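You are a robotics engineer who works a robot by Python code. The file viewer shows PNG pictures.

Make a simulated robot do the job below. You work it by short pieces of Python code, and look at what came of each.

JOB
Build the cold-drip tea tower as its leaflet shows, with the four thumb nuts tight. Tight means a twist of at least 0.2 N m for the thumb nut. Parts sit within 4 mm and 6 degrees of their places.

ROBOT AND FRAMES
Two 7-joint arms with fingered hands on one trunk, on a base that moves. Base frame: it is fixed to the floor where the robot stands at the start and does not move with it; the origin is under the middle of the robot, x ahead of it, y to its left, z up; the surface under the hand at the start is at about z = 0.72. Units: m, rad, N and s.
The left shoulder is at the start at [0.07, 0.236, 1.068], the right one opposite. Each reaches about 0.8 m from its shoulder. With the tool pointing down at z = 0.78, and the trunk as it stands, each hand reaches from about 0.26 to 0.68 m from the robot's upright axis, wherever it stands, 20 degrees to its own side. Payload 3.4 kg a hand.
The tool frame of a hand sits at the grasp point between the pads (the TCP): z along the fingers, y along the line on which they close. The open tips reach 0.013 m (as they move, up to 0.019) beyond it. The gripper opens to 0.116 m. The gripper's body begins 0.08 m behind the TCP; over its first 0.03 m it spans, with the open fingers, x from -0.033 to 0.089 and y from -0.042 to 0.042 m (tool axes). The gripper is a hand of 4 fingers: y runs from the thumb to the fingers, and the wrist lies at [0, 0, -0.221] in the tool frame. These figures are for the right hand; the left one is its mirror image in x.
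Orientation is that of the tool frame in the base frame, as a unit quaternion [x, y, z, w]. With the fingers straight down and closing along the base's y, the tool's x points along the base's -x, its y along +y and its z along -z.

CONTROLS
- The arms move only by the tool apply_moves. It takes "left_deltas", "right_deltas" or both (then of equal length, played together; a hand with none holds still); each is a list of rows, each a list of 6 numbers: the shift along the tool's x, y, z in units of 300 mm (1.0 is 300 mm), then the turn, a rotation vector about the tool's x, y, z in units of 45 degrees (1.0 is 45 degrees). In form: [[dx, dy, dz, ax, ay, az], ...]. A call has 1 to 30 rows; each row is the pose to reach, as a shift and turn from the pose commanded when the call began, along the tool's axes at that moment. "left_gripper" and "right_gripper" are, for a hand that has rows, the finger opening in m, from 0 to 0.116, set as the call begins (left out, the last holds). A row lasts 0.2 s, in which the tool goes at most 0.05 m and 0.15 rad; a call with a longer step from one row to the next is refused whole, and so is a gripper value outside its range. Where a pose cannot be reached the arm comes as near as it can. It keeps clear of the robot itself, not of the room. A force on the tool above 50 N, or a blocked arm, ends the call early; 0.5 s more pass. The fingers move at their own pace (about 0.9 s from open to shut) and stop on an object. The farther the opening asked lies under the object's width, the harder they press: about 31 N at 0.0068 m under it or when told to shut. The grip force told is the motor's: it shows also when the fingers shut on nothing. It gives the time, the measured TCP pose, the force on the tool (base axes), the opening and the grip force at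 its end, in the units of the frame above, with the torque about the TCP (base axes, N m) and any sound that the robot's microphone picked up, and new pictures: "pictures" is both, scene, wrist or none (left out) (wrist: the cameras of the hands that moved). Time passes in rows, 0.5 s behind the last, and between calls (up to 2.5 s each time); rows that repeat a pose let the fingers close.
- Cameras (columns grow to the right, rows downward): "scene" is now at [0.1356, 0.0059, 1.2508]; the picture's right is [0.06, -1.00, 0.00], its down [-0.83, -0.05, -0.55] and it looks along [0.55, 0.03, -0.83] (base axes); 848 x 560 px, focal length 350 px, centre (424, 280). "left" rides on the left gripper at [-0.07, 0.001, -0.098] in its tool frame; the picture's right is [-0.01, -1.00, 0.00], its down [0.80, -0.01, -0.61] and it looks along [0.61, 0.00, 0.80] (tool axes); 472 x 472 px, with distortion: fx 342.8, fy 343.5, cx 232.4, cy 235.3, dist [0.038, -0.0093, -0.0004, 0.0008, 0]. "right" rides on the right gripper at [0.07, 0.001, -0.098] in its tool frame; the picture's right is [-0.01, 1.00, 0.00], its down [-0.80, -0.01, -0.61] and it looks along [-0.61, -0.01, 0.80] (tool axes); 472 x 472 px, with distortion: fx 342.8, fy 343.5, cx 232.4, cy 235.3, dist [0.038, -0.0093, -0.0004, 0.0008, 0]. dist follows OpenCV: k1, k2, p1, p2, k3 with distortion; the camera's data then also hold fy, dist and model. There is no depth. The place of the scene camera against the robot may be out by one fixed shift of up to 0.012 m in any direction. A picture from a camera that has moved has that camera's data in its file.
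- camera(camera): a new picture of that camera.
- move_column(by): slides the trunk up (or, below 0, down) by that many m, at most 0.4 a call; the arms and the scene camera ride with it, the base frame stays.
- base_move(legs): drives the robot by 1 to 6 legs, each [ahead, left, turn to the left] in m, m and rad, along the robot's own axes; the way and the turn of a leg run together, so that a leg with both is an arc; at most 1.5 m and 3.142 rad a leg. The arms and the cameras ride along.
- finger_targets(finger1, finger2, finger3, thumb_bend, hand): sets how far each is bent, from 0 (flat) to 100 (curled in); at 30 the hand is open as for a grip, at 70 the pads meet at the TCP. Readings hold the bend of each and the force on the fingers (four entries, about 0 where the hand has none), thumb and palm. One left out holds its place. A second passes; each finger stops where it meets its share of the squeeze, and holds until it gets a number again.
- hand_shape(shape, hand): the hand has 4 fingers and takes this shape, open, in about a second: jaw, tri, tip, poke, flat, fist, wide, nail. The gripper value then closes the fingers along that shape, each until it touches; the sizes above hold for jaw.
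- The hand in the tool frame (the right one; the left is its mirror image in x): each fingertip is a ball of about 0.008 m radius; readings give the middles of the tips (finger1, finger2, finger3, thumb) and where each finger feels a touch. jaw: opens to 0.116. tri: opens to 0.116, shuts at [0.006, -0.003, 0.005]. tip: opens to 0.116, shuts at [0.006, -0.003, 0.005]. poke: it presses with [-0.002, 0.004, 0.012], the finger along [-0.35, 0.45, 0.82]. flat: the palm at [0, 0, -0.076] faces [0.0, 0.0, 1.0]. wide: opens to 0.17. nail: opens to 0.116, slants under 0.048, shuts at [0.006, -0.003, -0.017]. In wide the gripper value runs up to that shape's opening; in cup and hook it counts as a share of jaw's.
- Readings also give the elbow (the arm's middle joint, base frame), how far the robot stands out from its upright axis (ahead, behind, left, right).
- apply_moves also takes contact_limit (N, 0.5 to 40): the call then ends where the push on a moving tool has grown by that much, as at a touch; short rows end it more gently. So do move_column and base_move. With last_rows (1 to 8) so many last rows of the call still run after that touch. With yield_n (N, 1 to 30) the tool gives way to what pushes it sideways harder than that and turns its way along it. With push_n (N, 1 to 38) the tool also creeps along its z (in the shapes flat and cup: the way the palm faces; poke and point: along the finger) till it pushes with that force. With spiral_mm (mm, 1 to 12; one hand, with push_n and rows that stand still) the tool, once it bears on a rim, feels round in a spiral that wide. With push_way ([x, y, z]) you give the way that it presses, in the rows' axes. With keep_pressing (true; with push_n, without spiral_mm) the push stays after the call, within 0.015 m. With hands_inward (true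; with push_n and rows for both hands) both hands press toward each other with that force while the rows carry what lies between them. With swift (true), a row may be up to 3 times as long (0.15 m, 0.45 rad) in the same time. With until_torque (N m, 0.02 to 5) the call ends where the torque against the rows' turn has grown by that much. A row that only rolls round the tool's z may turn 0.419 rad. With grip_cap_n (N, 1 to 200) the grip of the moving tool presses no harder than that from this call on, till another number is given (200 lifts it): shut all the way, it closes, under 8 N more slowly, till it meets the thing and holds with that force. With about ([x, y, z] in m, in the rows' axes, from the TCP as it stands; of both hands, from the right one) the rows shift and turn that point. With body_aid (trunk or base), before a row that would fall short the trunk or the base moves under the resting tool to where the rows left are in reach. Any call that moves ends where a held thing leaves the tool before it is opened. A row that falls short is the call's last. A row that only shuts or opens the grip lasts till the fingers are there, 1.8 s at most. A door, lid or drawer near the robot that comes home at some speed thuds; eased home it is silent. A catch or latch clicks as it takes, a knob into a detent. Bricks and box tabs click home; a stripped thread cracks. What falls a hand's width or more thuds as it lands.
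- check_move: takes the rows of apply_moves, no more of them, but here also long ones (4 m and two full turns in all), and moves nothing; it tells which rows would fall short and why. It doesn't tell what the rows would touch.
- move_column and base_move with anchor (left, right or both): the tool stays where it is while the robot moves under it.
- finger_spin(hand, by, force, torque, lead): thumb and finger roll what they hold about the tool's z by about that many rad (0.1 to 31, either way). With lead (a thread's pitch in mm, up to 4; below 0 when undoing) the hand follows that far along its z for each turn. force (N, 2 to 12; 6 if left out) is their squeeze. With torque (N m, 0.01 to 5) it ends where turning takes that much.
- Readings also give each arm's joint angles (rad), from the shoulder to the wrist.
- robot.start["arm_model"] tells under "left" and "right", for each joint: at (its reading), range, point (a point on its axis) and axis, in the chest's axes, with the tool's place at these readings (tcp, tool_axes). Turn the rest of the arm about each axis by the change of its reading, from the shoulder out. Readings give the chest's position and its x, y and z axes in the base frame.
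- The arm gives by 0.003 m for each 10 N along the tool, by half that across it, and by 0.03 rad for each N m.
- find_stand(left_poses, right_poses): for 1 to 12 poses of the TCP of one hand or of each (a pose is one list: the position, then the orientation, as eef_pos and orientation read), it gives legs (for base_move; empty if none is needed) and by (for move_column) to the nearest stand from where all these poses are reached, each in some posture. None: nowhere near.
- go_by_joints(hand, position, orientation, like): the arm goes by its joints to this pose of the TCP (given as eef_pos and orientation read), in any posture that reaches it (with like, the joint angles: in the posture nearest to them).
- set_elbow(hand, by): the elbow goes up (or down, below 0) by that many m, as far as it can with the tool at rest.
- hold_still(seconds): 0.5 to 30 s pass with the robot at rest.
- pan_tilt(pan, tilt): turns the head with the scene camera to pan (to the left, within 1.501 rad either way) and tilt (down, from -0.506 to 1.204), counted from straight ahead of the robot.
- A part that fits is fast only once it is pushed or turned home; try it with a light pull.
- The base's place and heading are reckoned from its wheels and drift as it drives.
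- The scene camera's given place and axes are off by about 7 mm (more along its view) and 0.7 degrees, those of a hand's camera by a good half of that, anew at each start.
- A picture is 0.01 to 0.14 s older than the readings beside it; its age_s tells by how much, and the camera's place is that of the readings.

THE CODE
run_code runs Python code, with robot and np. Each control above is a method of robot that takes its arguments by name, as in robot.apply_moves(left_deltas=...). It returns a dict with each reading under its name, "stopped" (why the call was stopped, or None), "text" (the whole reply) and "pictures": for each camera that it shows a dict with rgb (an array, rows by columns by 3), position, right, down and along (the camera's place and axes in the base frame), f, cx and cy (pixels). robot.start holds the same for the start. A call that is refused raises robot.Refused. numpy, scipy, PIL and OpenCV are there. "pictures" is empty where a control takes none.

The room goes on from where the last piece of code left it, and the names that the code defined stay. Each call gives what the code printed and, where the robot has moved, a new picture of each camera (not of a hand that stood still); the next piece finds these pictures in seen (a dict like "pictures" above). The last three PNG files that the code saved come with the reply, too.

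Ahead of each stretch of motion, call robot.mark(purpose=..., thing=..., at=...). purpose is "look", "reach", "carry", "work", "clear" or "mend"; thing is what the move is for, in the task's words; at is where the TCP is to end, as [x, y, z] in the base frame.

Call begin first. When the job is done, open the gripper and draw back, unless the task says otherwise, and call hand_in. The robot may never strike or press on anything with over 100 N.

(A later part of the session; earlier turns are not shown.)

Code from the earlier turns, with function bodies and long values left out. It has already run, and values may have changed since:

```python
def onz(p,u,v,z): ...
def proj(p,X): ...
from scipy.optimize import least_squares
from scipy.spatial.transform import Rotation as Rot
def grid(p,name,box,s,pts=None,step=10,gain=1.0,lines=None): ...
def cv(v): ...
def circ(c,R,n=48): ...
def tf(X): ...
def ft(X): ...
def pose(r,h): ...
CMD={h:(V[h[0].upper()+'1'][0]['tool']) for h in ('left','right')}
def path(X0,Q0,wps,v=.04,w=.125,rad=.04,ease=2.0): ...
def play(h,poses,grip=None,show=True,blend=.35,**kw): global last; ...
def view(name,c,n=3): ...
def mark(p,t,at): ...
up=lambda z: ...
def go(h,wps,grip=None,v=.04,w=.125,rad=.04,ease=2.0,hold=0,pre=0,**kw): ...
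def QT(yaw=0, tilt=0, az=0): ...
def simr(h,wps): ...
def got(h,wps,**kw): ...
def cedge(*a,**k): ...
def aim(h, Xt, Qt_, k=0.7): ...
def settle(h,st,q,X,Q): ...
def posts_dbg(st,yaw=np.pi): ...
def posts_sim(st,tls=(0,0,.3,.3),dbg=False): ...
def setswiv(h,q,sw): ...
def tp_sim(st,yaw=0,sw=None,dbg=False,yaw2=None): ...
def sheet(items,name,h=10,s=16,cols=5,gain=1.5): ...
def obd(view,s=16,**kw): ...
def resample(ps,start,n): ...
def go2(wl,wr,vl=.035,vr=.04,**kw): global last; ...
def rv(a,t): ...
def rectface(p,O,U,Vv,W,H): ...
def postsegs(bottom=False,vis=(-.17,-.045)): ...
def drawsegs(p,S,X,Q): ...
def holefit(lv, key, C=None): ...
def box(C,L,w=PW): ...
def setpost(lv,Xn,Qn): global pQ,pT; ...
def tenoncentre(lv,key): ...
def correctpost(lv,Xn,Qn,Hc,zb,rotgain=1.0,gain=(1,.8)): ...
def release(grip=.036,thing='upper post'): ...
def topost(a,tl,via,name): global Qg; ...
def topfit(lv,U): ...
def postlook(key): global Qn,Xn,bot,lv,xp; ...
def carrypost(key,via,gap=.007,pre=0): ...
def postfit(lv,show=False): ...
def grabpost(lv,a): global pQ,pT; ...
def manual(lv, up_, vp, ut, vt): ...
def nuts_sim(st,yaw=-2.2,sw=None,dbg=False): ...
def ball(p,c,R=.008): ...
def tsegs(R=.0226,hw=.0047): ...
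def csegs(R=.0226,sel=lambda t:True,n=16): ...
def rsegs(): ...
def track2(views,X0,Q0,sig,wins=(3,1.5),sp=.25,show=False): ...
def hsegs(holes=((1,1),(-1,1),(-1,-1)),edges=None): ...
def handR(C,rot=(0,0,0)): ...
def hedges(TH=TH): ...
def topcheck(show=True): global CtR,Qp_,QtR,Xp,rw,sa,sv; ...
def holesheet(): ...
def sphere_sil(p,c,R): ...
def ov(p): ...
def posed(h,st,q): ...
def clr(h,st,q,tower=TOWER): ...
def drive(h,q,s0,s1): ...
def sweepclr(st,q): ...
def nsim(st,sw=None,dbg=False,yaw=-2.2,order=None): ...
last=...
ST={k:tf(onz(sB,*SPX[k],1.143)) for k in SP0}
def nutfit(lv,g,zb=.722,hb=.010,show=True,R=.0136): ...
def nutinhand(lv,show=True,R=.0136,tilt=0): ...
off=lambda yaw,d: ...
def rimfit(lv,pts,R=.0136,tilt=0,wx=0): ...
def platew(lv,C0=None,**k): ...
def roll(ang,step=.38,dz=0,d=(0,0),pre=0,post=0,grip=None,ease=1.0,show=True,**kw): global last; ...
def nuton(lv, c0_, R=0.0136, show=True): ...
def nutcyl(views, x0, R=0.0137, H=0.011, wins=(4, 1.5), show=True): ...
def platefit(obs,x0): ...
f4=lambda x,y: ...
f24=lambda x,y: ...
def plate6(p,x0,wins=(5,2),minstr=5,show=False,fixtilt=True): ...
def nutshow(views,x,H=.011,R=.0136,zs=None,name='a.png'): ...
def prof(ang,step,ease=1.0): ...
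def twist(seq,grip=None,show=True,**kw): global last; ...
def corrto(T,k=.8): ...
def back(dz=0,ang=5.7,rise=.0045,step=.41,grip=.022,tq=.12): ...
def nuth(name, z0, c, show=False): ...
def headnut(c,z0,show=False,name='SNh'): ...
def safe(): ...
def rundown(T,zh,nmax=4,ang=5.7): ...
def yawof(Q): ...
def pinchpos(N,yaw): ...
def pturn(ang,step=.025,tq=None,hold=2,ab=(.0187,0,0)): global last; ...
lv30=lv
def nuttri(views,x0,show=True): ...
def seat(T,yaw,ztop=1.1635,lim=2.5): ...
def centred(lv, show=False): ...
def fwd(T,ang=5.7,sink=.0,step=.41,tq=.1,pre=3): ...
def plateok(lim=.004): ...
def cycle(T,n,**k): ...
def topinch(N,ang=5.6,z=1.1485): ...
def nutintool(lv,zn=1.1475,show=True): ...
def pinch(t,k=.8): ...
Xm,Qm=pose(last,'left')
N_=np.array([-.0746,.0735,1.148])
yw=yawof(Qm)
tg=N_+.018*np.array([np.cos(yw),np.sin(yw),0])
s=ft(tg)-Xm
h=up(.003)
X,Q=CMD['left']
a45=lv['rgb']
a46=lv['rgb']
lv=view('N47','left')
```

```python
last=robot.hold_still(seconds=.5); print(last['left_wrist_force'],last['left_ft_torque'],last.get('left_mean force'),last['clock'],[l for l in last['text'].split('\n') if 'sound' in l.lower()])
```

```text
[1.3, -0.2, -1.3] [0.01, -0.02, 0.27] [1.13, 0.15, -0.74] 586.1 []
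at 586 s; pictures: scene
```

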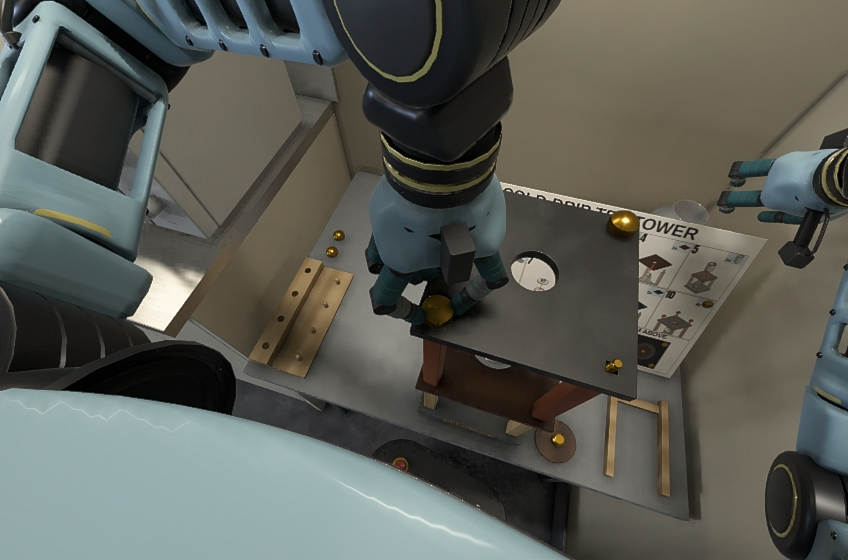

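```python
def letgo():
    X,Q=CMD['left']; mark('clear','thumb nut',X+up(.035))
    return play('left',[(X+up(.0005),Q),(X+up(.0015),Q),(X+up(.003),Q)]+path(X+up(.003),Q,[(X+up(.036),Q)],v=.014,ease=1),grip=.042)
r=letgo(); plateok()
n3=tf(onz(lv30,245.5,253,.7338)); n1=None; print(n3)
g=np.array([.191,.3995,.7355]); YP=-3.04; y0=yawof(CMD['left'][1])-2*np.pi
w=[([.07,.19,1.185],QT(y0+.8)),([.16,.29,1.08],QT(y0+1.6)),([.185,.375,.88],QT(YP-.3)),(g+up(.045),QT(YP))]
simr('left',w)
```

```text
left t 589.2 tab [-0.0589  0.0812  1.1832] lean [-0.013  0.006] yaw 0.548 F [1.3, 0.0, -0.5] T [0.04, 0.03, 0.04] gap 0.0413 ff [0.0, 0.0, 0.0, 0.1, 0.0, 0.1]
   q [1.836, 0.651, -1.183, 2.297, 2.119, -1.817, -2.253] elbow(tab) [0.013 0.362 1.314] chest [0.0494, 0.0779, 1.2452]
   plate [ 0.0002 -0.0018  1.1299 -0.002 ]
[0.1897 0.3988 0.7338]
sim err 0.000 jl 0.09 sw 0.32 E [-0.06  0.45  1.17] q [ 1.09  1.07 -1.7   1.22  1.53 -0.98 -1.14] {'counter': 0.037, 'micro': 0.027}
at 589 s; pictures: scene, left
```

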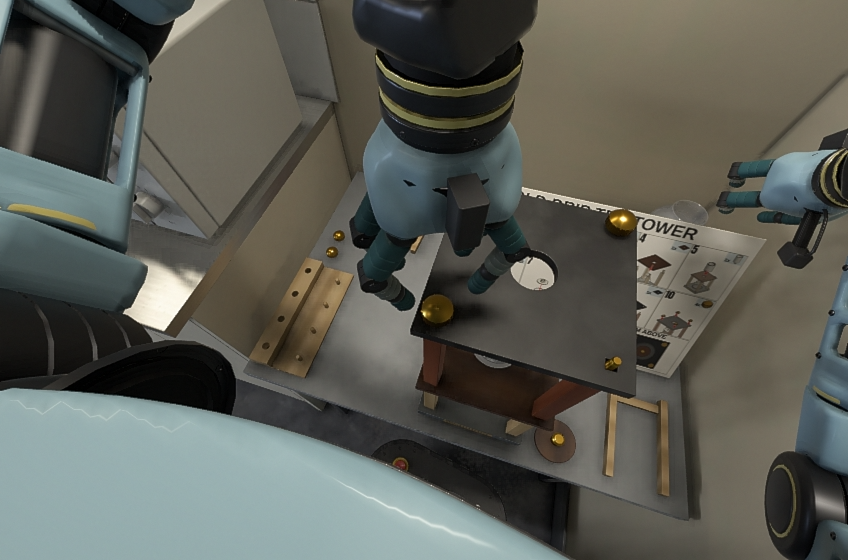

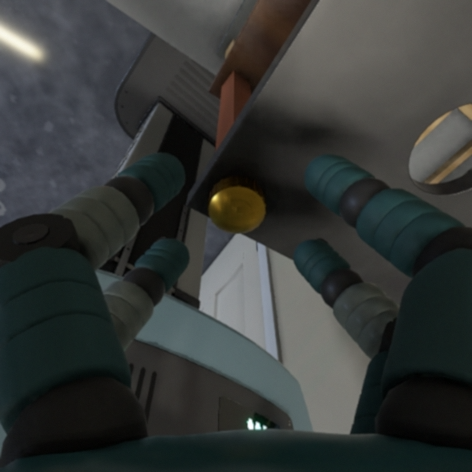

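```python
g=np.array([.1897,.399,.7355]); w[-1]=(g+up(.045),QT(YP))
mark('reach','thumb nut',ft(g))
r=got('left',w,grip=.026,w=.145,v=.045,rad=.05)
lv=view('N50','left'); x=nutfit(lv,g,zb=.7238,hb=.0105,R=.0138); lv50=lv
```

```text
left t 594.5 tab [0.1928 0.4008 0.7817] lean [-0.002 -0.002] yaw -3.039 F [0.2, 0.9, -1.1] T [-0.03, 0.0, 0.05] gap 0.0271 ff [0.0, 0.0, 0.1, 0.0, 0.0, 0.0]
   q [1.159, 1.073, -1.768, 1.241, 1.557, -0.976, -1.127] elbow(tab) [-0.056  0.458  1.174] chest [0.0501, 0.0804, 1.2405]
nut [0.1918 0.4003] res [0.  0.  0.  0.  0.  0.  0.  0.1 0.2 0.1 0.2]
at 594 s; pictures: scene, left, a.png
```

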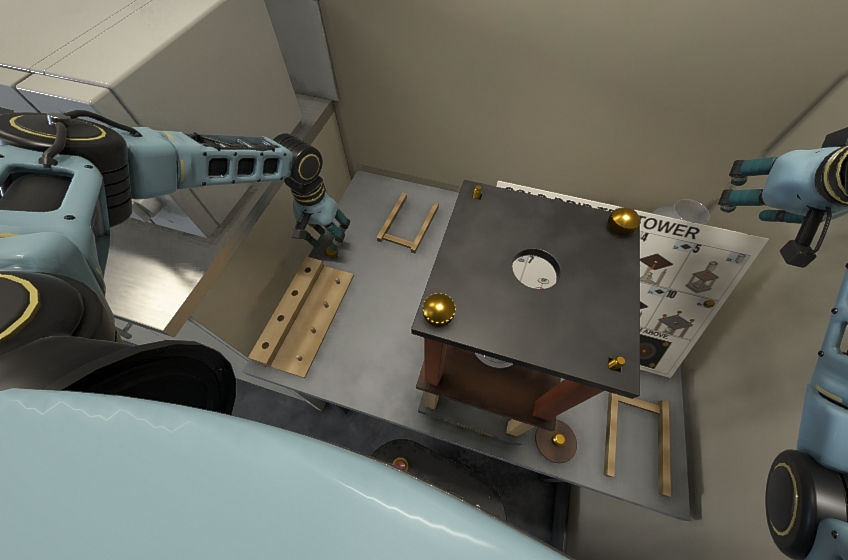

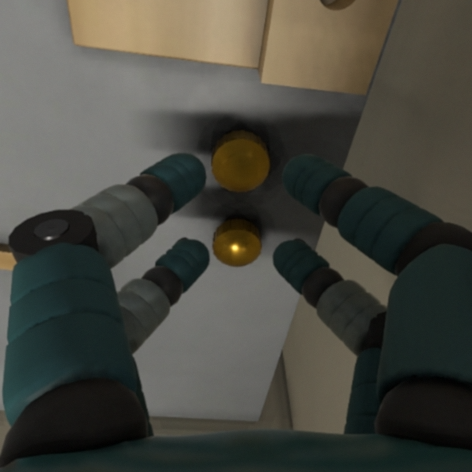

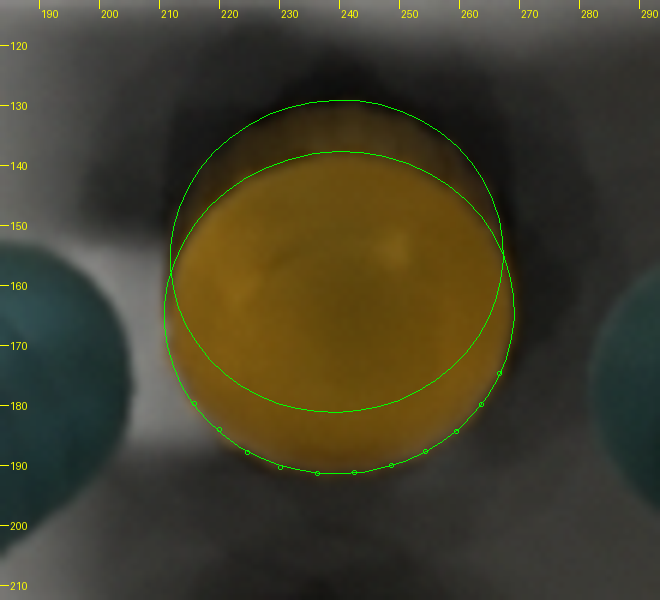

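```python
def picknut(x,YP):
    g=np.array([*x[:2],.7356])
    go('left',[aim('left',g+up(.012),QT(YP),k=.3),aim('left',g,QT(YP),k=.3)],v=.012,ease=2,rad=.004)
    lv=view('Np','left'); xx=nutfit(lv,g,zb=.7236,hb=.0105,R=.0138,show=False)
    X,Q=CMD['left']; s=corrto([*xx,.735],.75)
    play('left',[(X+s*.6,Q)]+[(X+s,Q)]*4,grip=0.0,grip_cap_n=200,blend=0)
    lv=view('Nq','left'); centred(lv,True); return lv
print('n1',tf(onz(lv,237.5,243,.7338)).round(4))
lv=picknut(x,YP)
```

```text
n1 [0.2387 0.405  0.7338]
left t 596.2 tab [0.1918 0.4004 0.7363] lean [-0.002 -0.002] yaw -3.039 F [-0.4, 0.6, 0.1] T [-0.01, -0.02, -0.01] gap 0.0271 ff [0.1, 0.0, 0.0, 0.1, 0.1, 0.0]
   q [1.052, 0.967, -1.754, 1.077, 1.593, -0.892, -1.19] elbow(tab) [-0.049  0.435  1.148] chest [0.0502, 0.0803, 1.2405]
nut [0.1913 0.4007] res [0.  0.  0.1 0.1 0.2 0.9 0.2 0.3 0.2 0.  0. ]
left t 598.4 tab [0.1923 0.3995 0.7338] lean [-0.002 -0.002] yaw -3.039 F [0.0, 0.2, 0.8] T [0.0, 0.01, -0.01] gap 0.0001 ff [0.0, 0.0, 0.0, 0.0, 0.0, 0.1]
   q [1.049, 0.962, -1.752, 1.07, 1.595, -0.89, -1.194] elbow(tab) [-0.045  0.436  1.147] chest [0.0502, 0.0804, 1.2405]
   nut outline u (np.int64(209), np.int64(285)) offset mm 1.8
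at 598 s; pictures: scene, left, a.png
```

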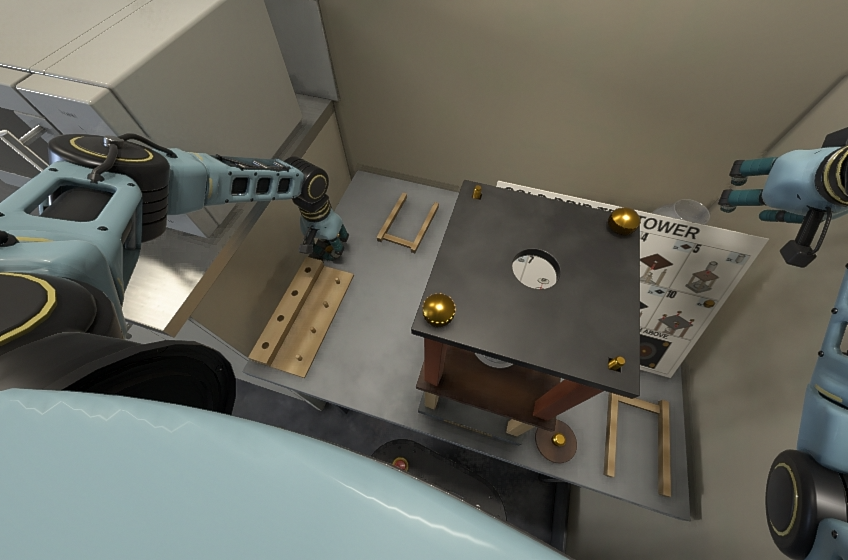

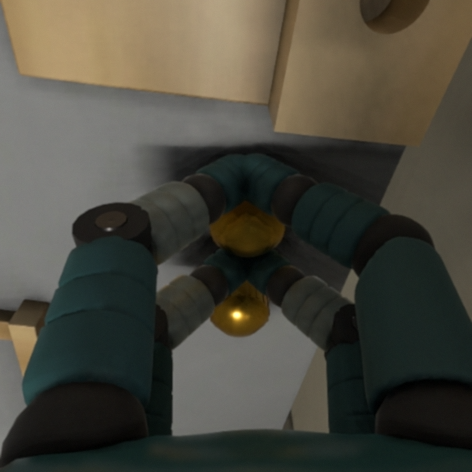

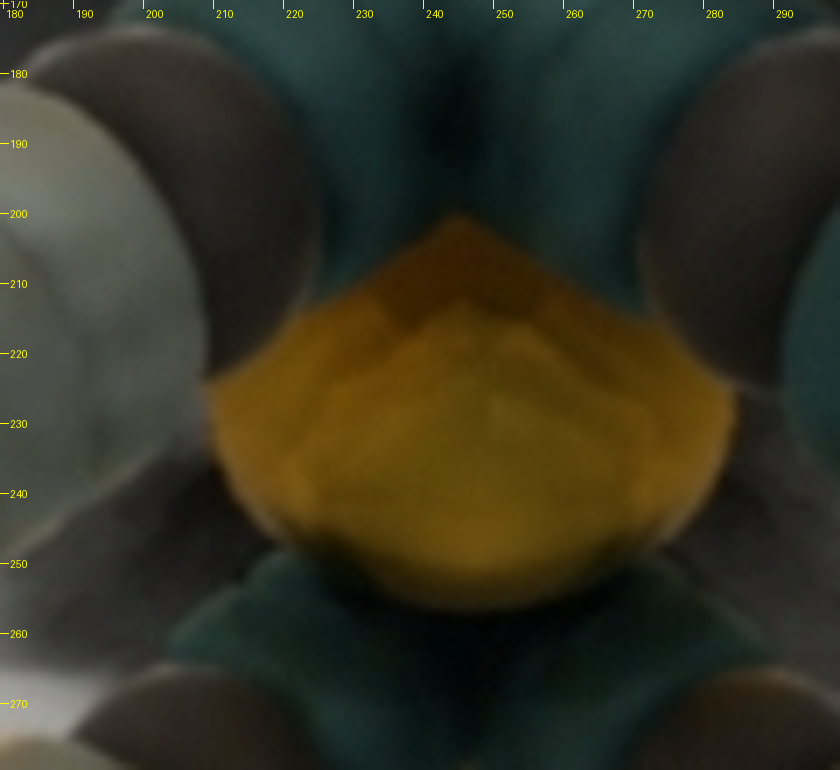

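```python
YS=-.95; hv=ST['NR']+[.006,.04,.036]
w=[([.191,.397,.80],QT(YP+.05)),([.175,.28,1.0],QT(-2.3)),([.11,.18,1.186],QT(-1.7)),(hv,QT(YS))]
simr('left',w)
mark('carry','thumb nut',ft(ST['NR']+up(.008)))
r=got('left',w,v=.04,rad=.05,w=.14,ease=2.5)
lv=view('N53','left'); sv=view('SN53','scene'); centred(lv)
u,v=proj(lv,ft(ST['NR']))[0]; grid(lv,'a.png',(int(u)-40,int(v)-40,int(u)+40,int(v)+40),9,gain=1.6,step=5,lines=[proj(lv,circ(ft(ST['NR']+up(dz)),R)) for dz,R in((.001,.003),(-.012,.004))])
grid(lv,'b.png',(180,170,300,280),7,gain=1.7)
```

```text
sim err 0.000 jl 0.12 sw 0.34 E [0.01 0.26 1.38] q [ 2.08  0.25 -1.43  1.98  2.13 -1.6   2.55] {'counter': 0.038, 'micro': 0.025}
left t 604.4 tab [-0.0721 -0.0373  1.1781] lean [0. 0.] yaw -0.955 F [0.1, 0.3, -1.0] T [-0.01, -0.02, -0.01] gap 0.0001 ff [0.1, 0.0, 0.1, 0.0, 0.0, 0.1]
   q [2.082, 0.239, -1.438, 1.991, 2.124, -1.59, 2.555] elbow(tab) [0.01  0.258 1.381] chest [0.0502, 0.0789, 1.2441]
   nut outline u (np.int64(208), np.int64(281)) offset mm 0.9
at 604 s; pictures: scene, left, a.png, b.png
```

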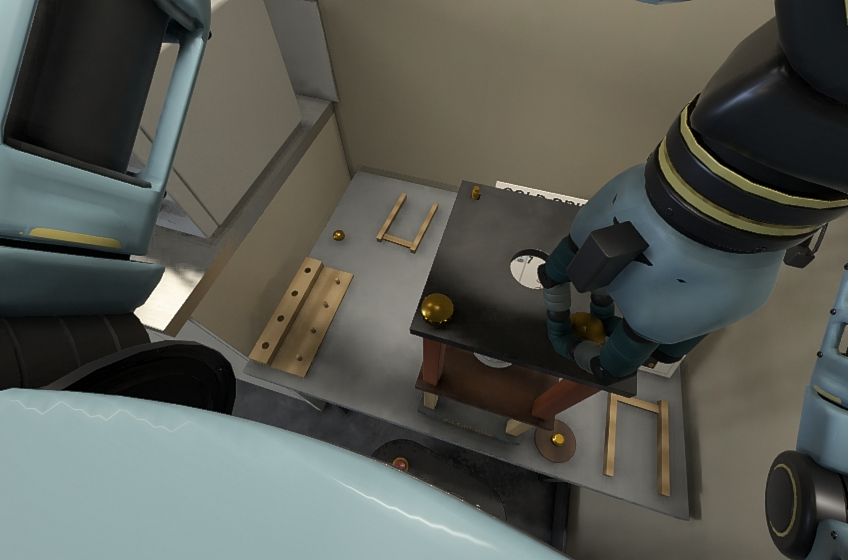

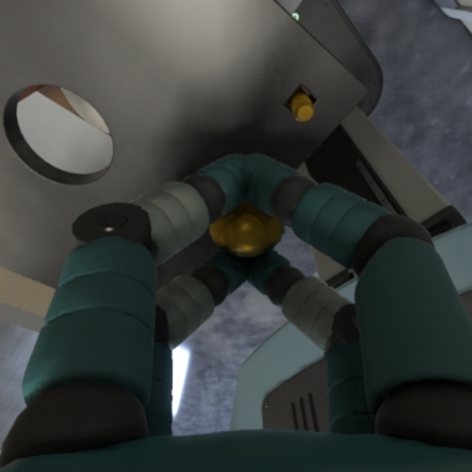

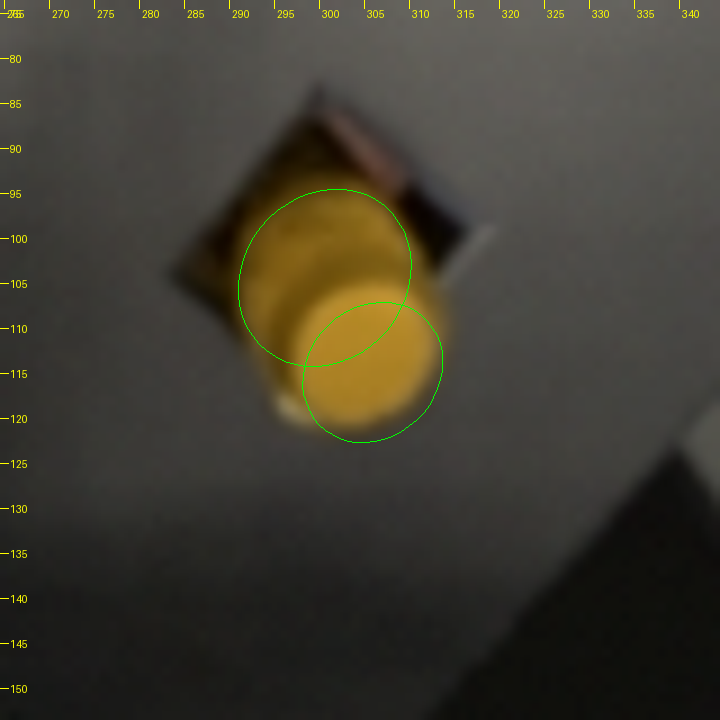

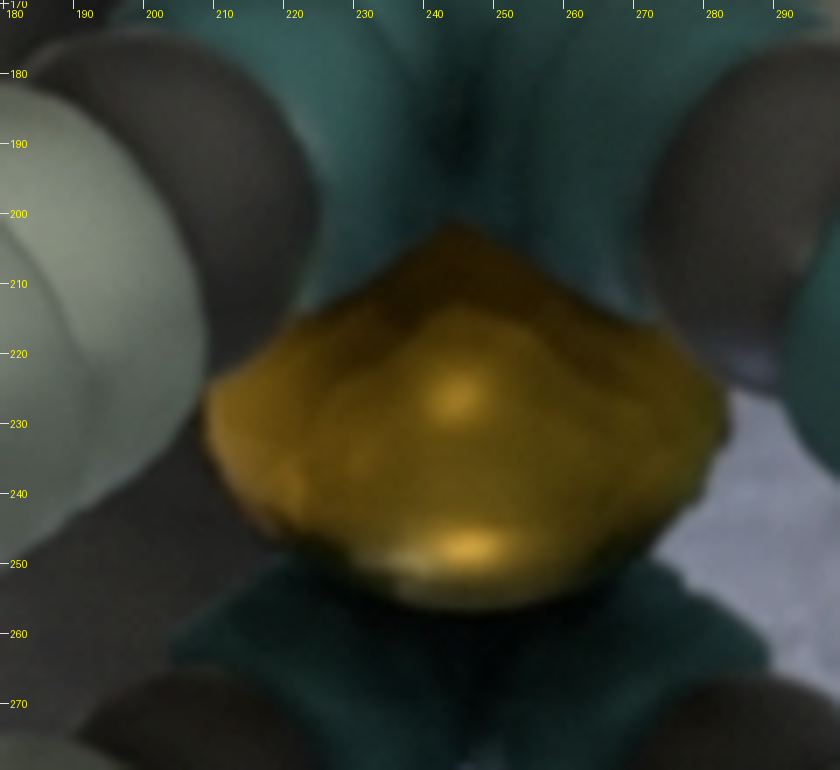

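```python
S_=tf(onz(lv,305.2,112.7,1.1443)); c=rimfit(lv,[(208.5,228),(210.5,238),(217,246),(228,253.3),(246.5,257),(265,253),(278,243),(284,229)],R=.0138,wx=2)
T_=S_-QT(YS).apply([c[0],c[1],0]); T_[2]=1.15; print(S_.round(4),T_.round(4))
r=seat(T_,YS)
lv=view('N54','left'); centred(lv,True); plateok()
```

```text
tilt 0 c [-0.     -0.0015 -0.0003] [ 0.04  0.18 -0.1  -0.13 -0.03  0.12  0.07 -0.06 -0.01]
[-0.075  -0.0764  1.1443] [-0.0738 -0.0755  1.15  ]
left t 606.0 tab [-0.0735 -0.0756  1.1641] lean [0.001 0.002] yaw -0.955 F [-0.2, -0.2, -0.4] T [-0.01, 0.0, 0.0] gap 0.0001 ff [0.0, 0.0, 0.1, 0.0, 0.0, 0.0]
   q [2.063, 0.103, -1.475, 1.874, 2.08, -1.559, 2.559] elbow(tab) [0.009 0.215 1.377] chest [0.0502, 0.0786, 1.2441]
   offset [-0.0003  0.0001  0.    ]
left t 609.1 tab [-0.0731 -0.0757  1.1502] lean [0.001 0.002] yaw -0.955 F [-0.9, 0.2, -0.2] T [0.01, 0.01, -0.01] gap 0.0001 ff [0.0, 0.1, 0.1, 0.0, 0.1, 0.1]
   q [2.046, 0.103, -1.496, 1.895, 2.056, -1.536, 2.567] elbow(tab) [0.01  0.219 1.371] chest [0.0501, 0.0786, 1.244]
   | stopped in row 13 (left hand): the force on the tool changed by as much as was asked; the commanded pose now lies on the row's line, as far along as the tool got
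   nut outline u (np.int64(208), np.int64(281)) offset mm 0.9
   plate [ 0.0004 -0.0018  1.13   -0.0016]
at 609 s; pictures: scene, left, a.png
```

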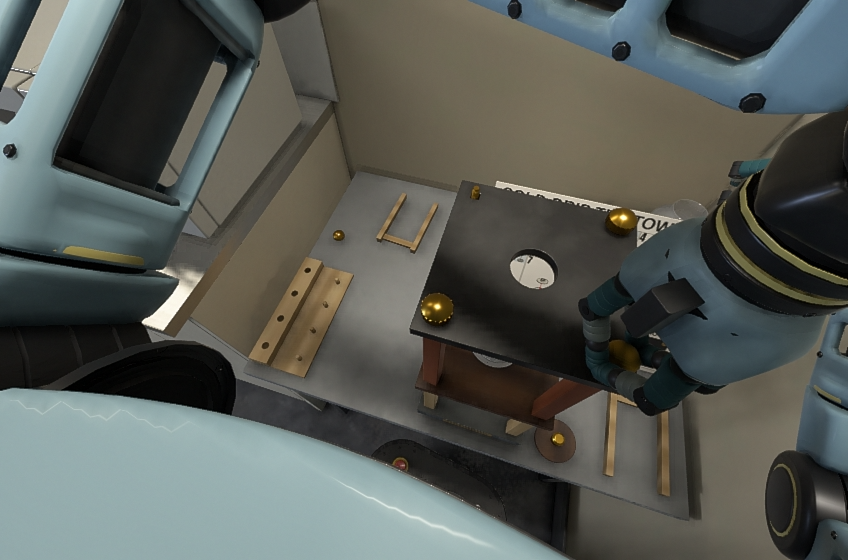

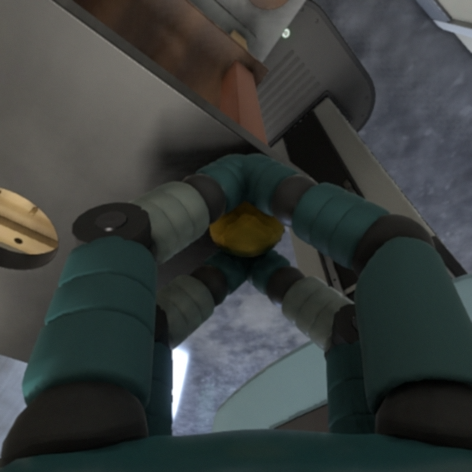

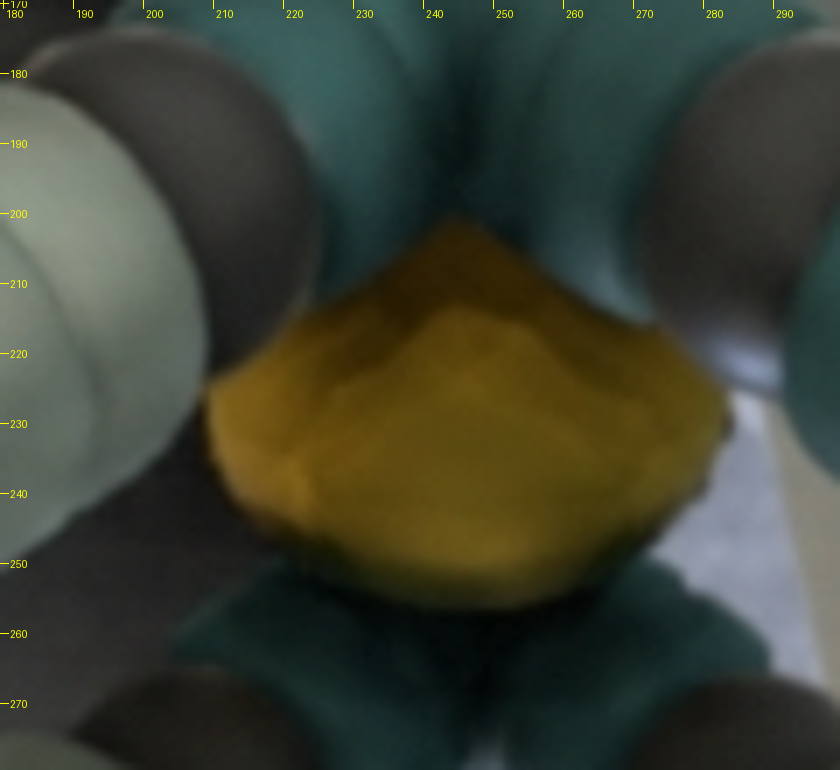

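```python
mark('work','thumb nut',ft([*S_[:2],1.148]))
def first(S_,c,ang=5.5):
    X0,Q0=CMD['left']; Xm,Qm=pose(last,'left'); c=np.array([c[0],c[1],0])
    s=.7*(ft(S_)-Qm.apply(c)-Xm); s[2]=0
    seq=[(s*min(1,u*6)+Q0.apply(c)-(Q0*Rot.from_rotvec([0,0,ang*u])).apply(c)+up(-.0011*u),ang*u) for u in prof(ang,.36)]
    return twist(seq,until_torque=.1)
r=first(S_,c); tot=5.5
lv=view('N55','left'); o=centred(lv,True); plateok()
```

```text
t 613.1 [-0.0769 -0.0756  1.1485] lean [0.    0.006] dJ7 5.38 J7 -2.81 F [1.1, 0.0, 1.6] T [-0.01, 0.01, 0.01] ff [0.0, 0.0, 0.0, 0.1] |  []
   nut outline u (np.int64(208), np.int64(284)) offset mm 1.4
   plate [-0.0011 -0.0016  1.1304 -0.0073]
at 613 s; pictures: scene, left, a.png
```

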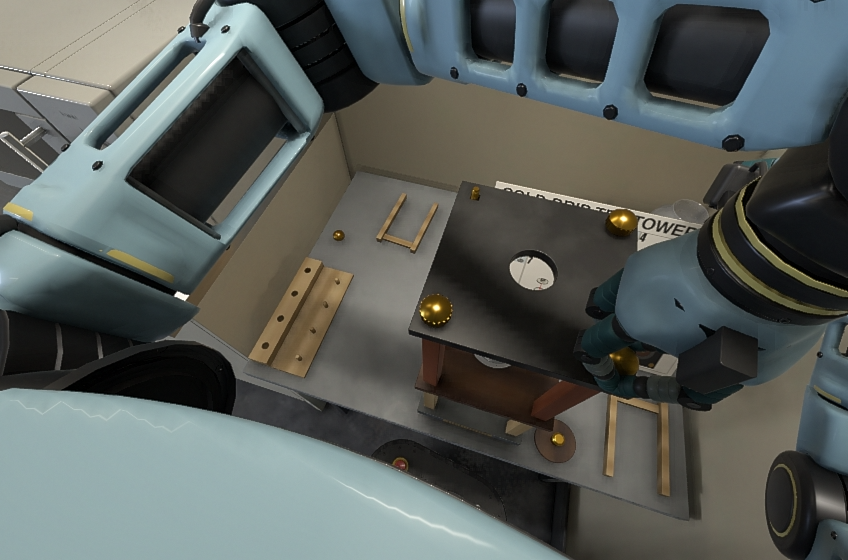

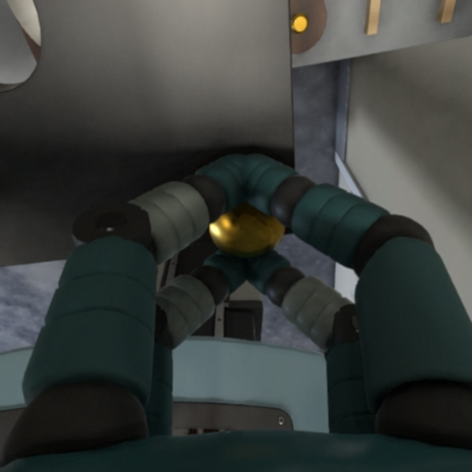

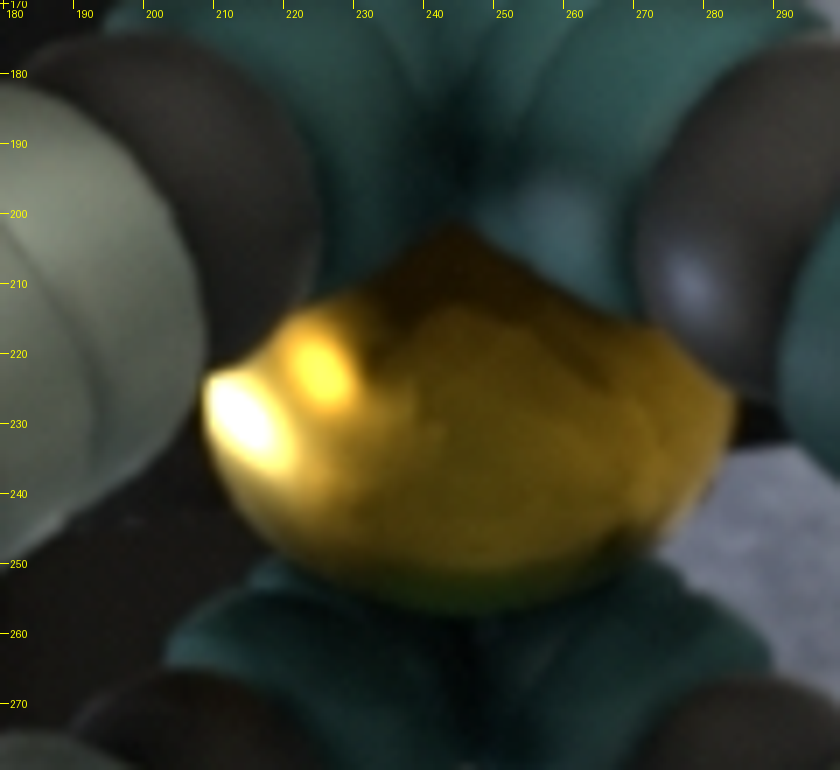

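```python
def back(dz=0,ang=5.7,rise=.0045,step=.41,grip=.022,tq=.12,T=None):
    s=up(dz)
    if T is not None: s=corrto(T,.5); s[2]=np.clip(s[2],0,.002)
    h=s+up(rise)
    return twist([(up(rise),0),(h,0)]+[(h,-ang*u) for u in prof(ang,step)]+[(s+up(rise*.4),-ang),(s,-ang)],grip=grip,until_torque=tq)
def cycle(T,n,**k):
    for i in range(n):
        back(T=T)
        if not(safe() and plateok()): return False
        fwd(T,**k)
        o=centred(view('Nc','left',n=1))
        if not(safe() and abs(o)<.002 and plateok()): return False
    return True
T_=np.array([-.075,-.0764,1.148])
ok=cycle(T_,3); print(ok)
lv=view('N56','left'); centred(lv,True)
```

```text
t 617.2 [-0.0749 -0.0746  1.1501] lean [0.001 0.004] dJ7 -5.29 J7 2.47 F [0.1, -0.2, -0.6] T [0.03, 0.03, 0.01] ff [0.0, 0.0, 0.1, 0.0] |  []
   plate [-0.0001 -0.0016  1.1306 -0.0005]
t 621.8 [-0.0753 -0.076   1.1466] lean [0.002 0.006] dJ7 5.29 J7 -2.82 F [-0.2, -0.8, 0.1] T [-0.04, 0.0, 0.03] ff [0.0, 0.0, 0.0, 0.1] |  []
   nut outline u (np.int64(203), np.int64(282)) offset mm 0.2
   plate [-0.0004 -0.0013  1.1301 -0.006 ]
t 626.0 [-0.0766 -0.0744  1.1488] lean [0.006 0.006] dJ7 -5.32 J7 2.49 F [0.0, 0.4, 0.3] T [0.0, 0.03, 0.03] ff [0.0, 0.0, 0.0, 0.0] |  []
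   plate [-0.     -0.0015  1.1305 -0.0006]
t 630.6 [-0.074  -0.0767  1.1471] lean [0.006 0.008] dJ7 5.32 J7 -2.83 F [-0.6, -0.8, 0.0] T [0.03, -0.02, 0.05] ff [0.0, 0.0, 0.0, 0.0] |  []
   nut outline u (np.int64(201), np.int64(279)) offset mm -0.7
   plate [ 0.0006 -0.0012  1.1303 -0.0019]
t 635.0 [-0.0738 -0.0769  1.151 ] lean [0.008 0.004] dJ7 -5.33 J7 2.50 F [0.3, 0.1, 0.0] T [0.05, -0.01, -0.01] ff [0.0, 0.0, 0.0, 0.0] |  []
   plate [-0.0005 -0.0015  1.1307  0.0003]
t 639.8 [-0.0757 -0.0767  1.1471] lean [0.002 0.004] dJ7 5.32 J7 -2.82 F [1.1, -2.1, -0.4] T [0.06, 0.0, 0.02] ff [0.0, 0.0, 0.0, 0.0] |  []
   nut outline u (np.int64(203), np.int64(280)) offset mm -0.2
   plate [-0.0001 -0.0015  1.1301 -0.0036]
True
   nut outline u (np.int64(203), np.int64(281)) offset mm 0.0
at 640 s; pictures: scene, a.png
```

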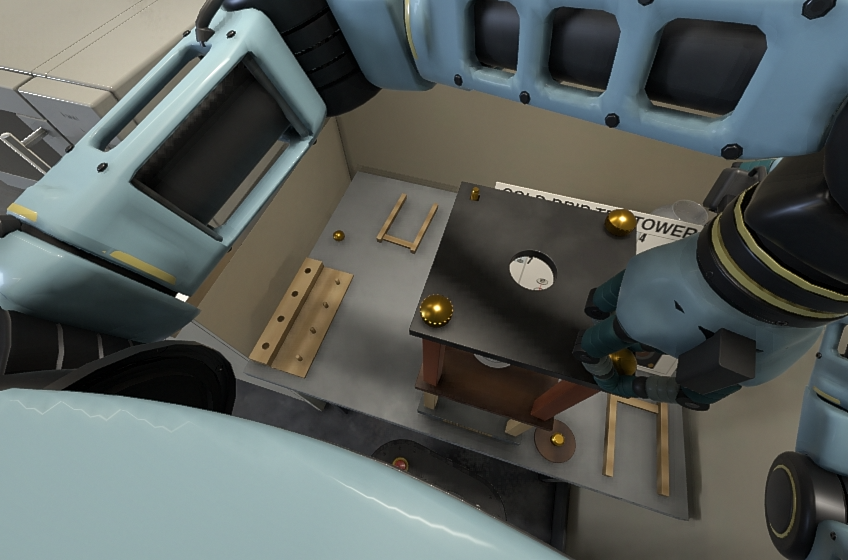

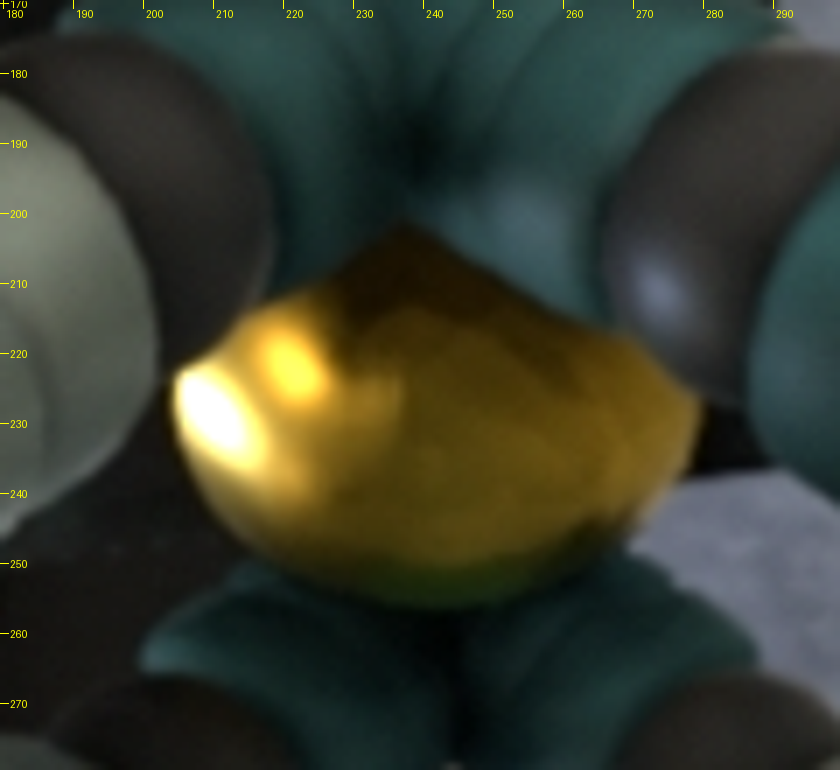

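```python
def nutintool(lv,zn=1.1475,show=True):
    X,Q=lv['tool']; c=X+Q.apply([.019,0,0]); c[2]=zn; x=tf(c); az=yawof(Q)
    g_=dict(lv); a=lv['rgb'].astype(float); m=np.clip((a[...,0]-a[...,2])/(a.sum(2)+40)*600,0,255); g_['rgb']=np.repeat(m[...,None],3,2).astype(np.uint8)
    for w in(8,4,2.5):
        obs=cedge(g_ if w>3 else lv,ft(x),.0136,w,-1 if w>3 else 0,n=40,sel=lambda t:-.8<np.cos(t-az)<.15)
        obs+=cedge(lv,ft(x),.0136,min(w,4),0,n=40,sel=lambda t:np.cos(t-az)>.75) if w<5 else []
        s=least_squares(lambda p:np.array([np.linalg.norm(tf(onz(lv,*e,zn))[:2]-p)-.0136 for e in obs])*1e3,x[:2],x_scale=1e-3,loss='cauchy',f_scale=.3); x[:2]=s.x
    t=Q.inv().apply(ft(x)-X); print('   nut',x.round(4),'in tool',t.round(4),(np.abs(s.fun)<.5).sum(),len(obs))
    if show: nutshow([(lv,55)],x,H=.0105,R=.0136)
    return x,t
for nm,z in(('N45',1.147),('N47',1.147),('N41',1.147),('N25',1.147)): print(nm,end=''); nutintool(cv(nm),z,False)
def pinchpos(N,yaw): return np.array(N)+.018*np.array([np.cos(yaw),np.sin(yaw),0])
r=topinch(T_,z=1.1475); plateok(); lv=view('N57','left'); x,t=nutintool(lv,1.147)
```

```text
N45   nut [-0.0749  0.0737  1.147 ] in tool [0.0181 0.0003 0.0006] 16 23
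N47   nut [-0.0754  0.0742  1.147 ] in tool [0.018  0.0005 0.0003] 17 24
N41   nut [-0.0782  0.0737  1.147 ] in tool [0.0239 0.0007 0.0024] 9 23
N25   nut [ 0.074  -0.0754  1.147 ] in tool [ 0.0191  0.0002 -0.0001] 16 23
t 644.4 [-0.0629 -0.0912  1.1489] lean [0.001 0.002] dJ7 -5.19 J7 2.37 F [0.1, -0.2, -0.3] T [-0.02, 0.0, 0.03] ff [0.1, 0.0, 0.0, 0.0] |  []
   plate [-0.0003 -0.0015  1.1305 -0.0011]
   nut [-0.0752 -0.0753  1.147 ] in tool [0.0198 0.0013 0.0024] 24 24
at 644 s; pictures: scene, left, q.png, a.png
```

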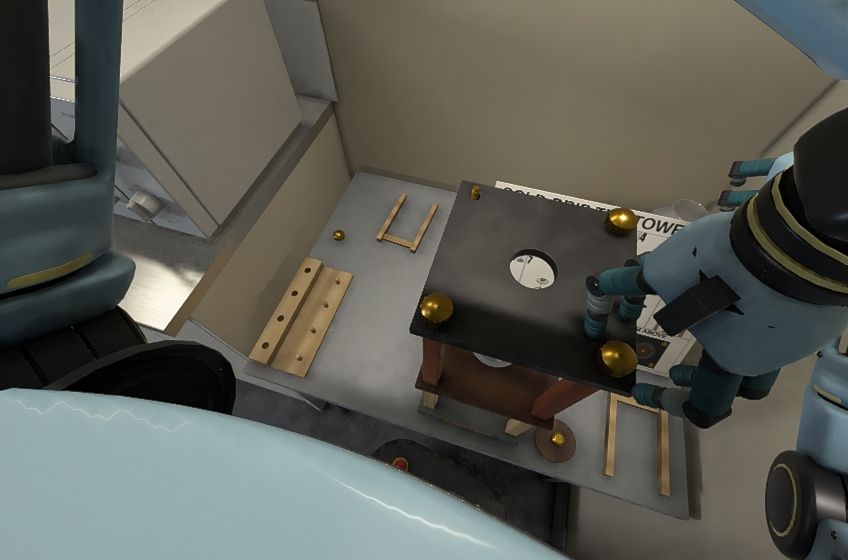

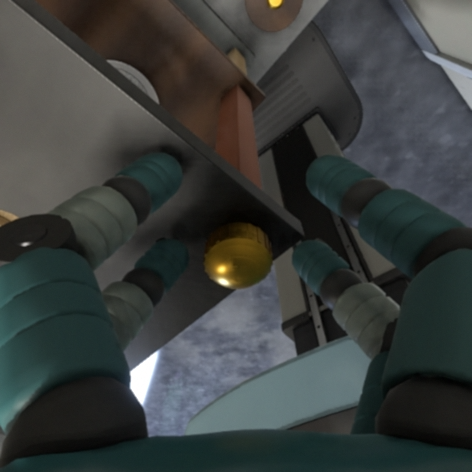

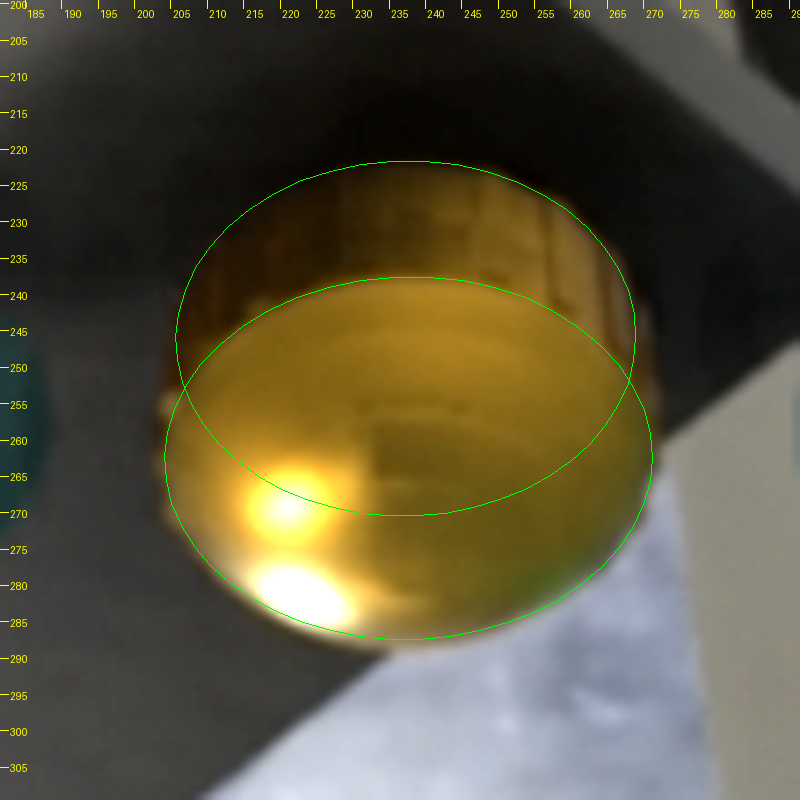

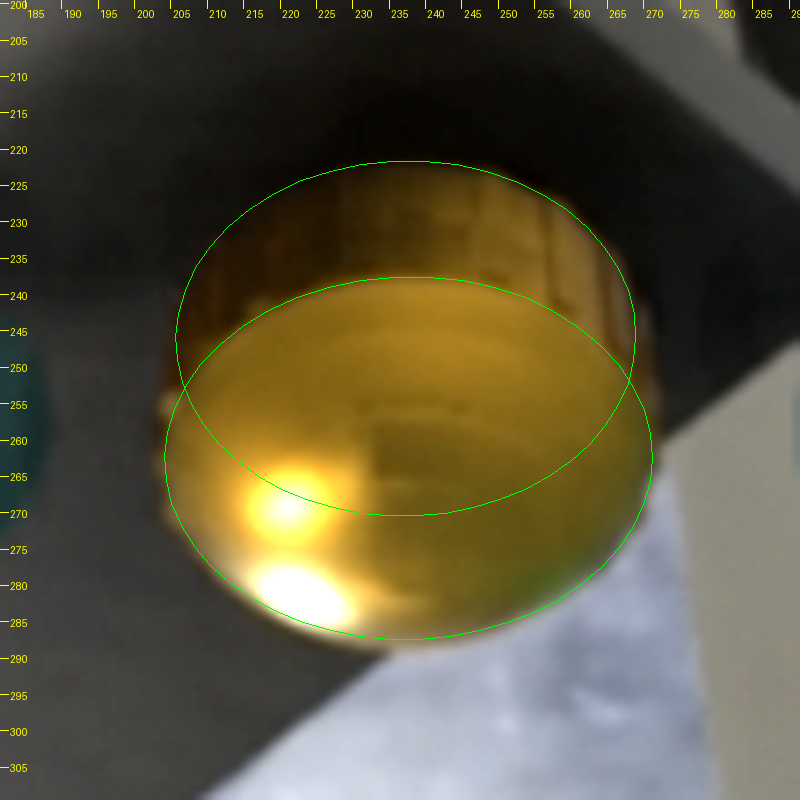

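```python
def pinch(t,k=.9,z=1.1476):
    X,Q=CMD['left']; dz=np.clip(pose(last,'left')[0][2]-z,-.002,.002)*.8
    r=play('left',[(X+Q.apply([k*(t[0]-.0182),k*(t[1]-.0003),dz]),Q)]*8,grip=0.0,grip_cap_n=200,blend=0)
    return nutintool(view('Nr','left'),1.1473,False)
x,t=pinch(t)
tq=pturn(3.3,step=.115,tq=.1,hold=0,ab=(.0182,0,0)); plateok(); x,t=nutintool(view('N58','left'),1.147,False)
```

```text
left t 646.5 tab [-0.0638 -0.0895  1.1463] lean [-0.     0.004] yaw -0.855 F [0.0, -0.4, -0.6] T [-0.05, 0.0, -0.01] gap 0.0053 ff [0.1, 23.9, 23.6, 0.1, 0.1, 0.1]
   q [2.491, 0.012, -1.852, 1.827, 2.461, -1.21, 2.367] elbow(tab) [-0.063  0.204  1.457] chest [0.0498, 0.079, 1.2436]
   | left_touch: [-, [0.0194, 0.0125, 0.0031], [0.0183, -0.0132, 0.004], -]
   nut [-0.0749 -0.0767  1.1473] in tool [ 0.0167  0.0001 -0.0005] 20 24
left t 652.8 tab [-0.0849 -0.0594  1.1481] lean [-0.001  0.003] yaw 2.135 F [-0.7, -1.5, -2.8] T [0.05, 0.01, -0.02] gap 0.0056 ff [0.0, 28.7, 27.7, 0.0, 0.0, 0.0]
   q [1.937, 0.134, -1.408, 1.986, 1.986, -1.611, -0.539] elbow(tab) [0.024 0.223 1.346] chest [0.0498, 0.0784, 1.2436]
   | left_touch: [-, [0.0184, 0.0134, 0.0044], [0.0185, -0.013, 0.0042], -]
   turned -2.990 meanF None
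   twist about the nut 0.003
   plate [-0.0002 -0.0001  1.1302 -0.0092]
   nut [-0.0771 -0.0744  1.147 ] in tool [0.0167 0.0006 0.0001] 15 24
at 653 s; pictures: scene, left
```

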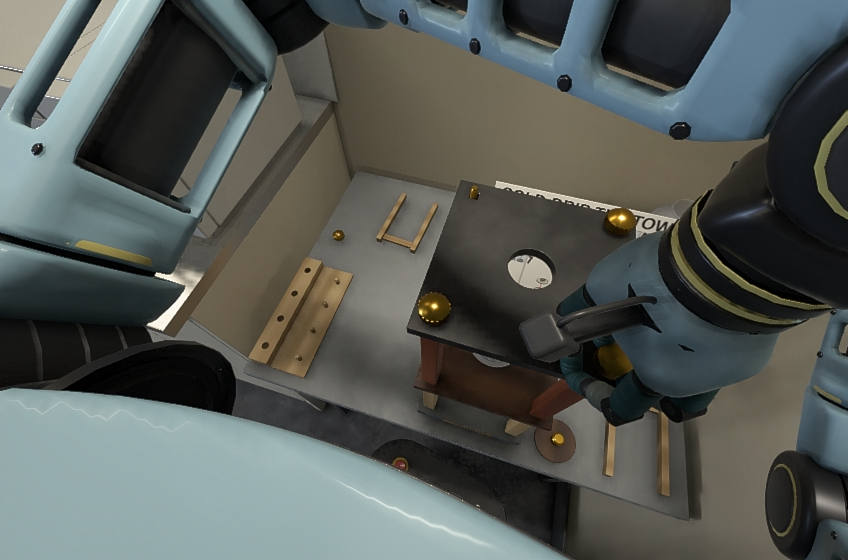

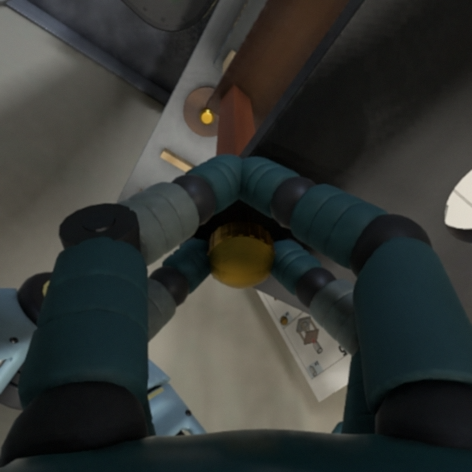

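```python
tq=pturn(1.5,step=.08,tq=.14,hold=0,ab=(.0172,0,0)); plateok(); x,t=nutintool(view('N59','left'),1.147,False)
```

```text
left t 657.9 tab [-0.0649 -0.0617  1.1455] lean [0.001 0.007] yaw 0.897 F [-0.4, -0.9, -0.6] T [-0.03, -0.02, 0.1] gap 0.0056 ff [0.1, 28.0, 29.0, 0.0, 0.1, 0.1]
   q [1.785, 0.12, -1.323, 1.939, 1.873, -1.747, -1.794] elbow(tab) [0.036 0.219 1.307] chest [0.0498, 0.0786, 1.2433]
   | left_touch: [-, [0.0188, 0.0135, 0.0027], [0.0188, -0.0132, 0.004], -]
   | stopped in row 17 (left hand): the torque grew by the amount asked; the commanded pose is now the measured one
   turned 1.238 meanF None
   twist about the nut 0.093
   plate [ 0.0001 -0.0004  1.1301 -0.007 ]
   nut [-0.0744 -0.0751  1.147 ] in tool [ 0.0167 -0.0008 -0.0009] 13 23
at 658 s; pictures: scene, left
```

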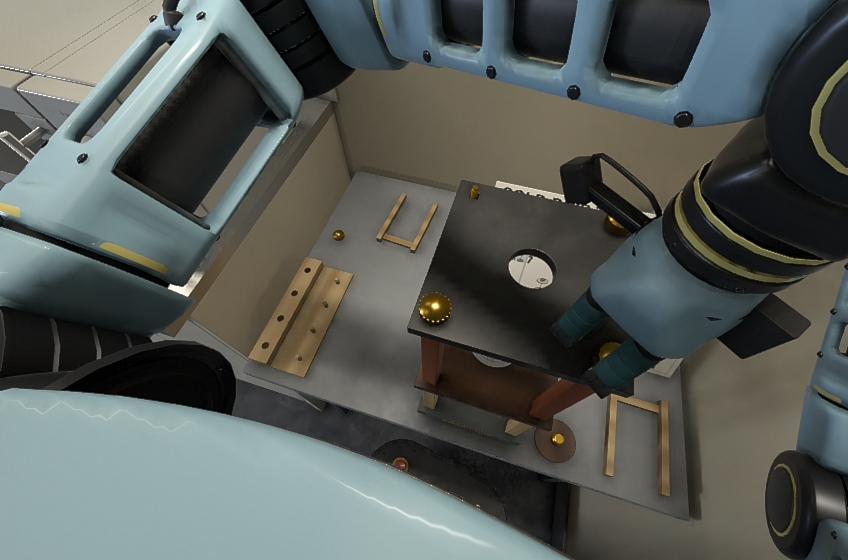

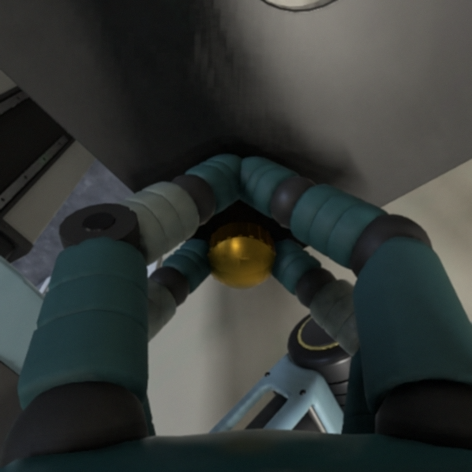

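```python
tq=pturn(.28,step=.07,hold=0,ab=(.0172,0,0)); plateok(); x,t=nutintool(view('N60','left'),1.147,False)
```

```text
left t 659.2 tab [-0.0624 -0.0651  1.1462] lean [-0.002  0.006] yaw 0.622 F [0.5, -2.0, 1.1] T [0.0, 0.02, 0.23] gap 0.0056 ff [0.0, 28.6, 29.8, 0.0, 0.0, 0.0]
   q [1.784, 0.115, -1.33, 1.923, 1.864, -1.745, -2.084] elbow(tab) [0.034 0.218 1.308] chest [0.0498, 0.0784, 1.245]
   | left_touch: [-, [0.0178, 0.013, 0.0038], [0.0192, -0.013, 0.0042], -]
   turned 0.275 meanF None
   twist about the nut 0.196
   plate [ 0.     -0.0004  1.1299 -0.0107]
   nut [-0.0766 -0.0741  1.147 ] in tool [ 0.0167 -0.     -0.0009] 12 22
at 659 s; pictures: scene, left
```

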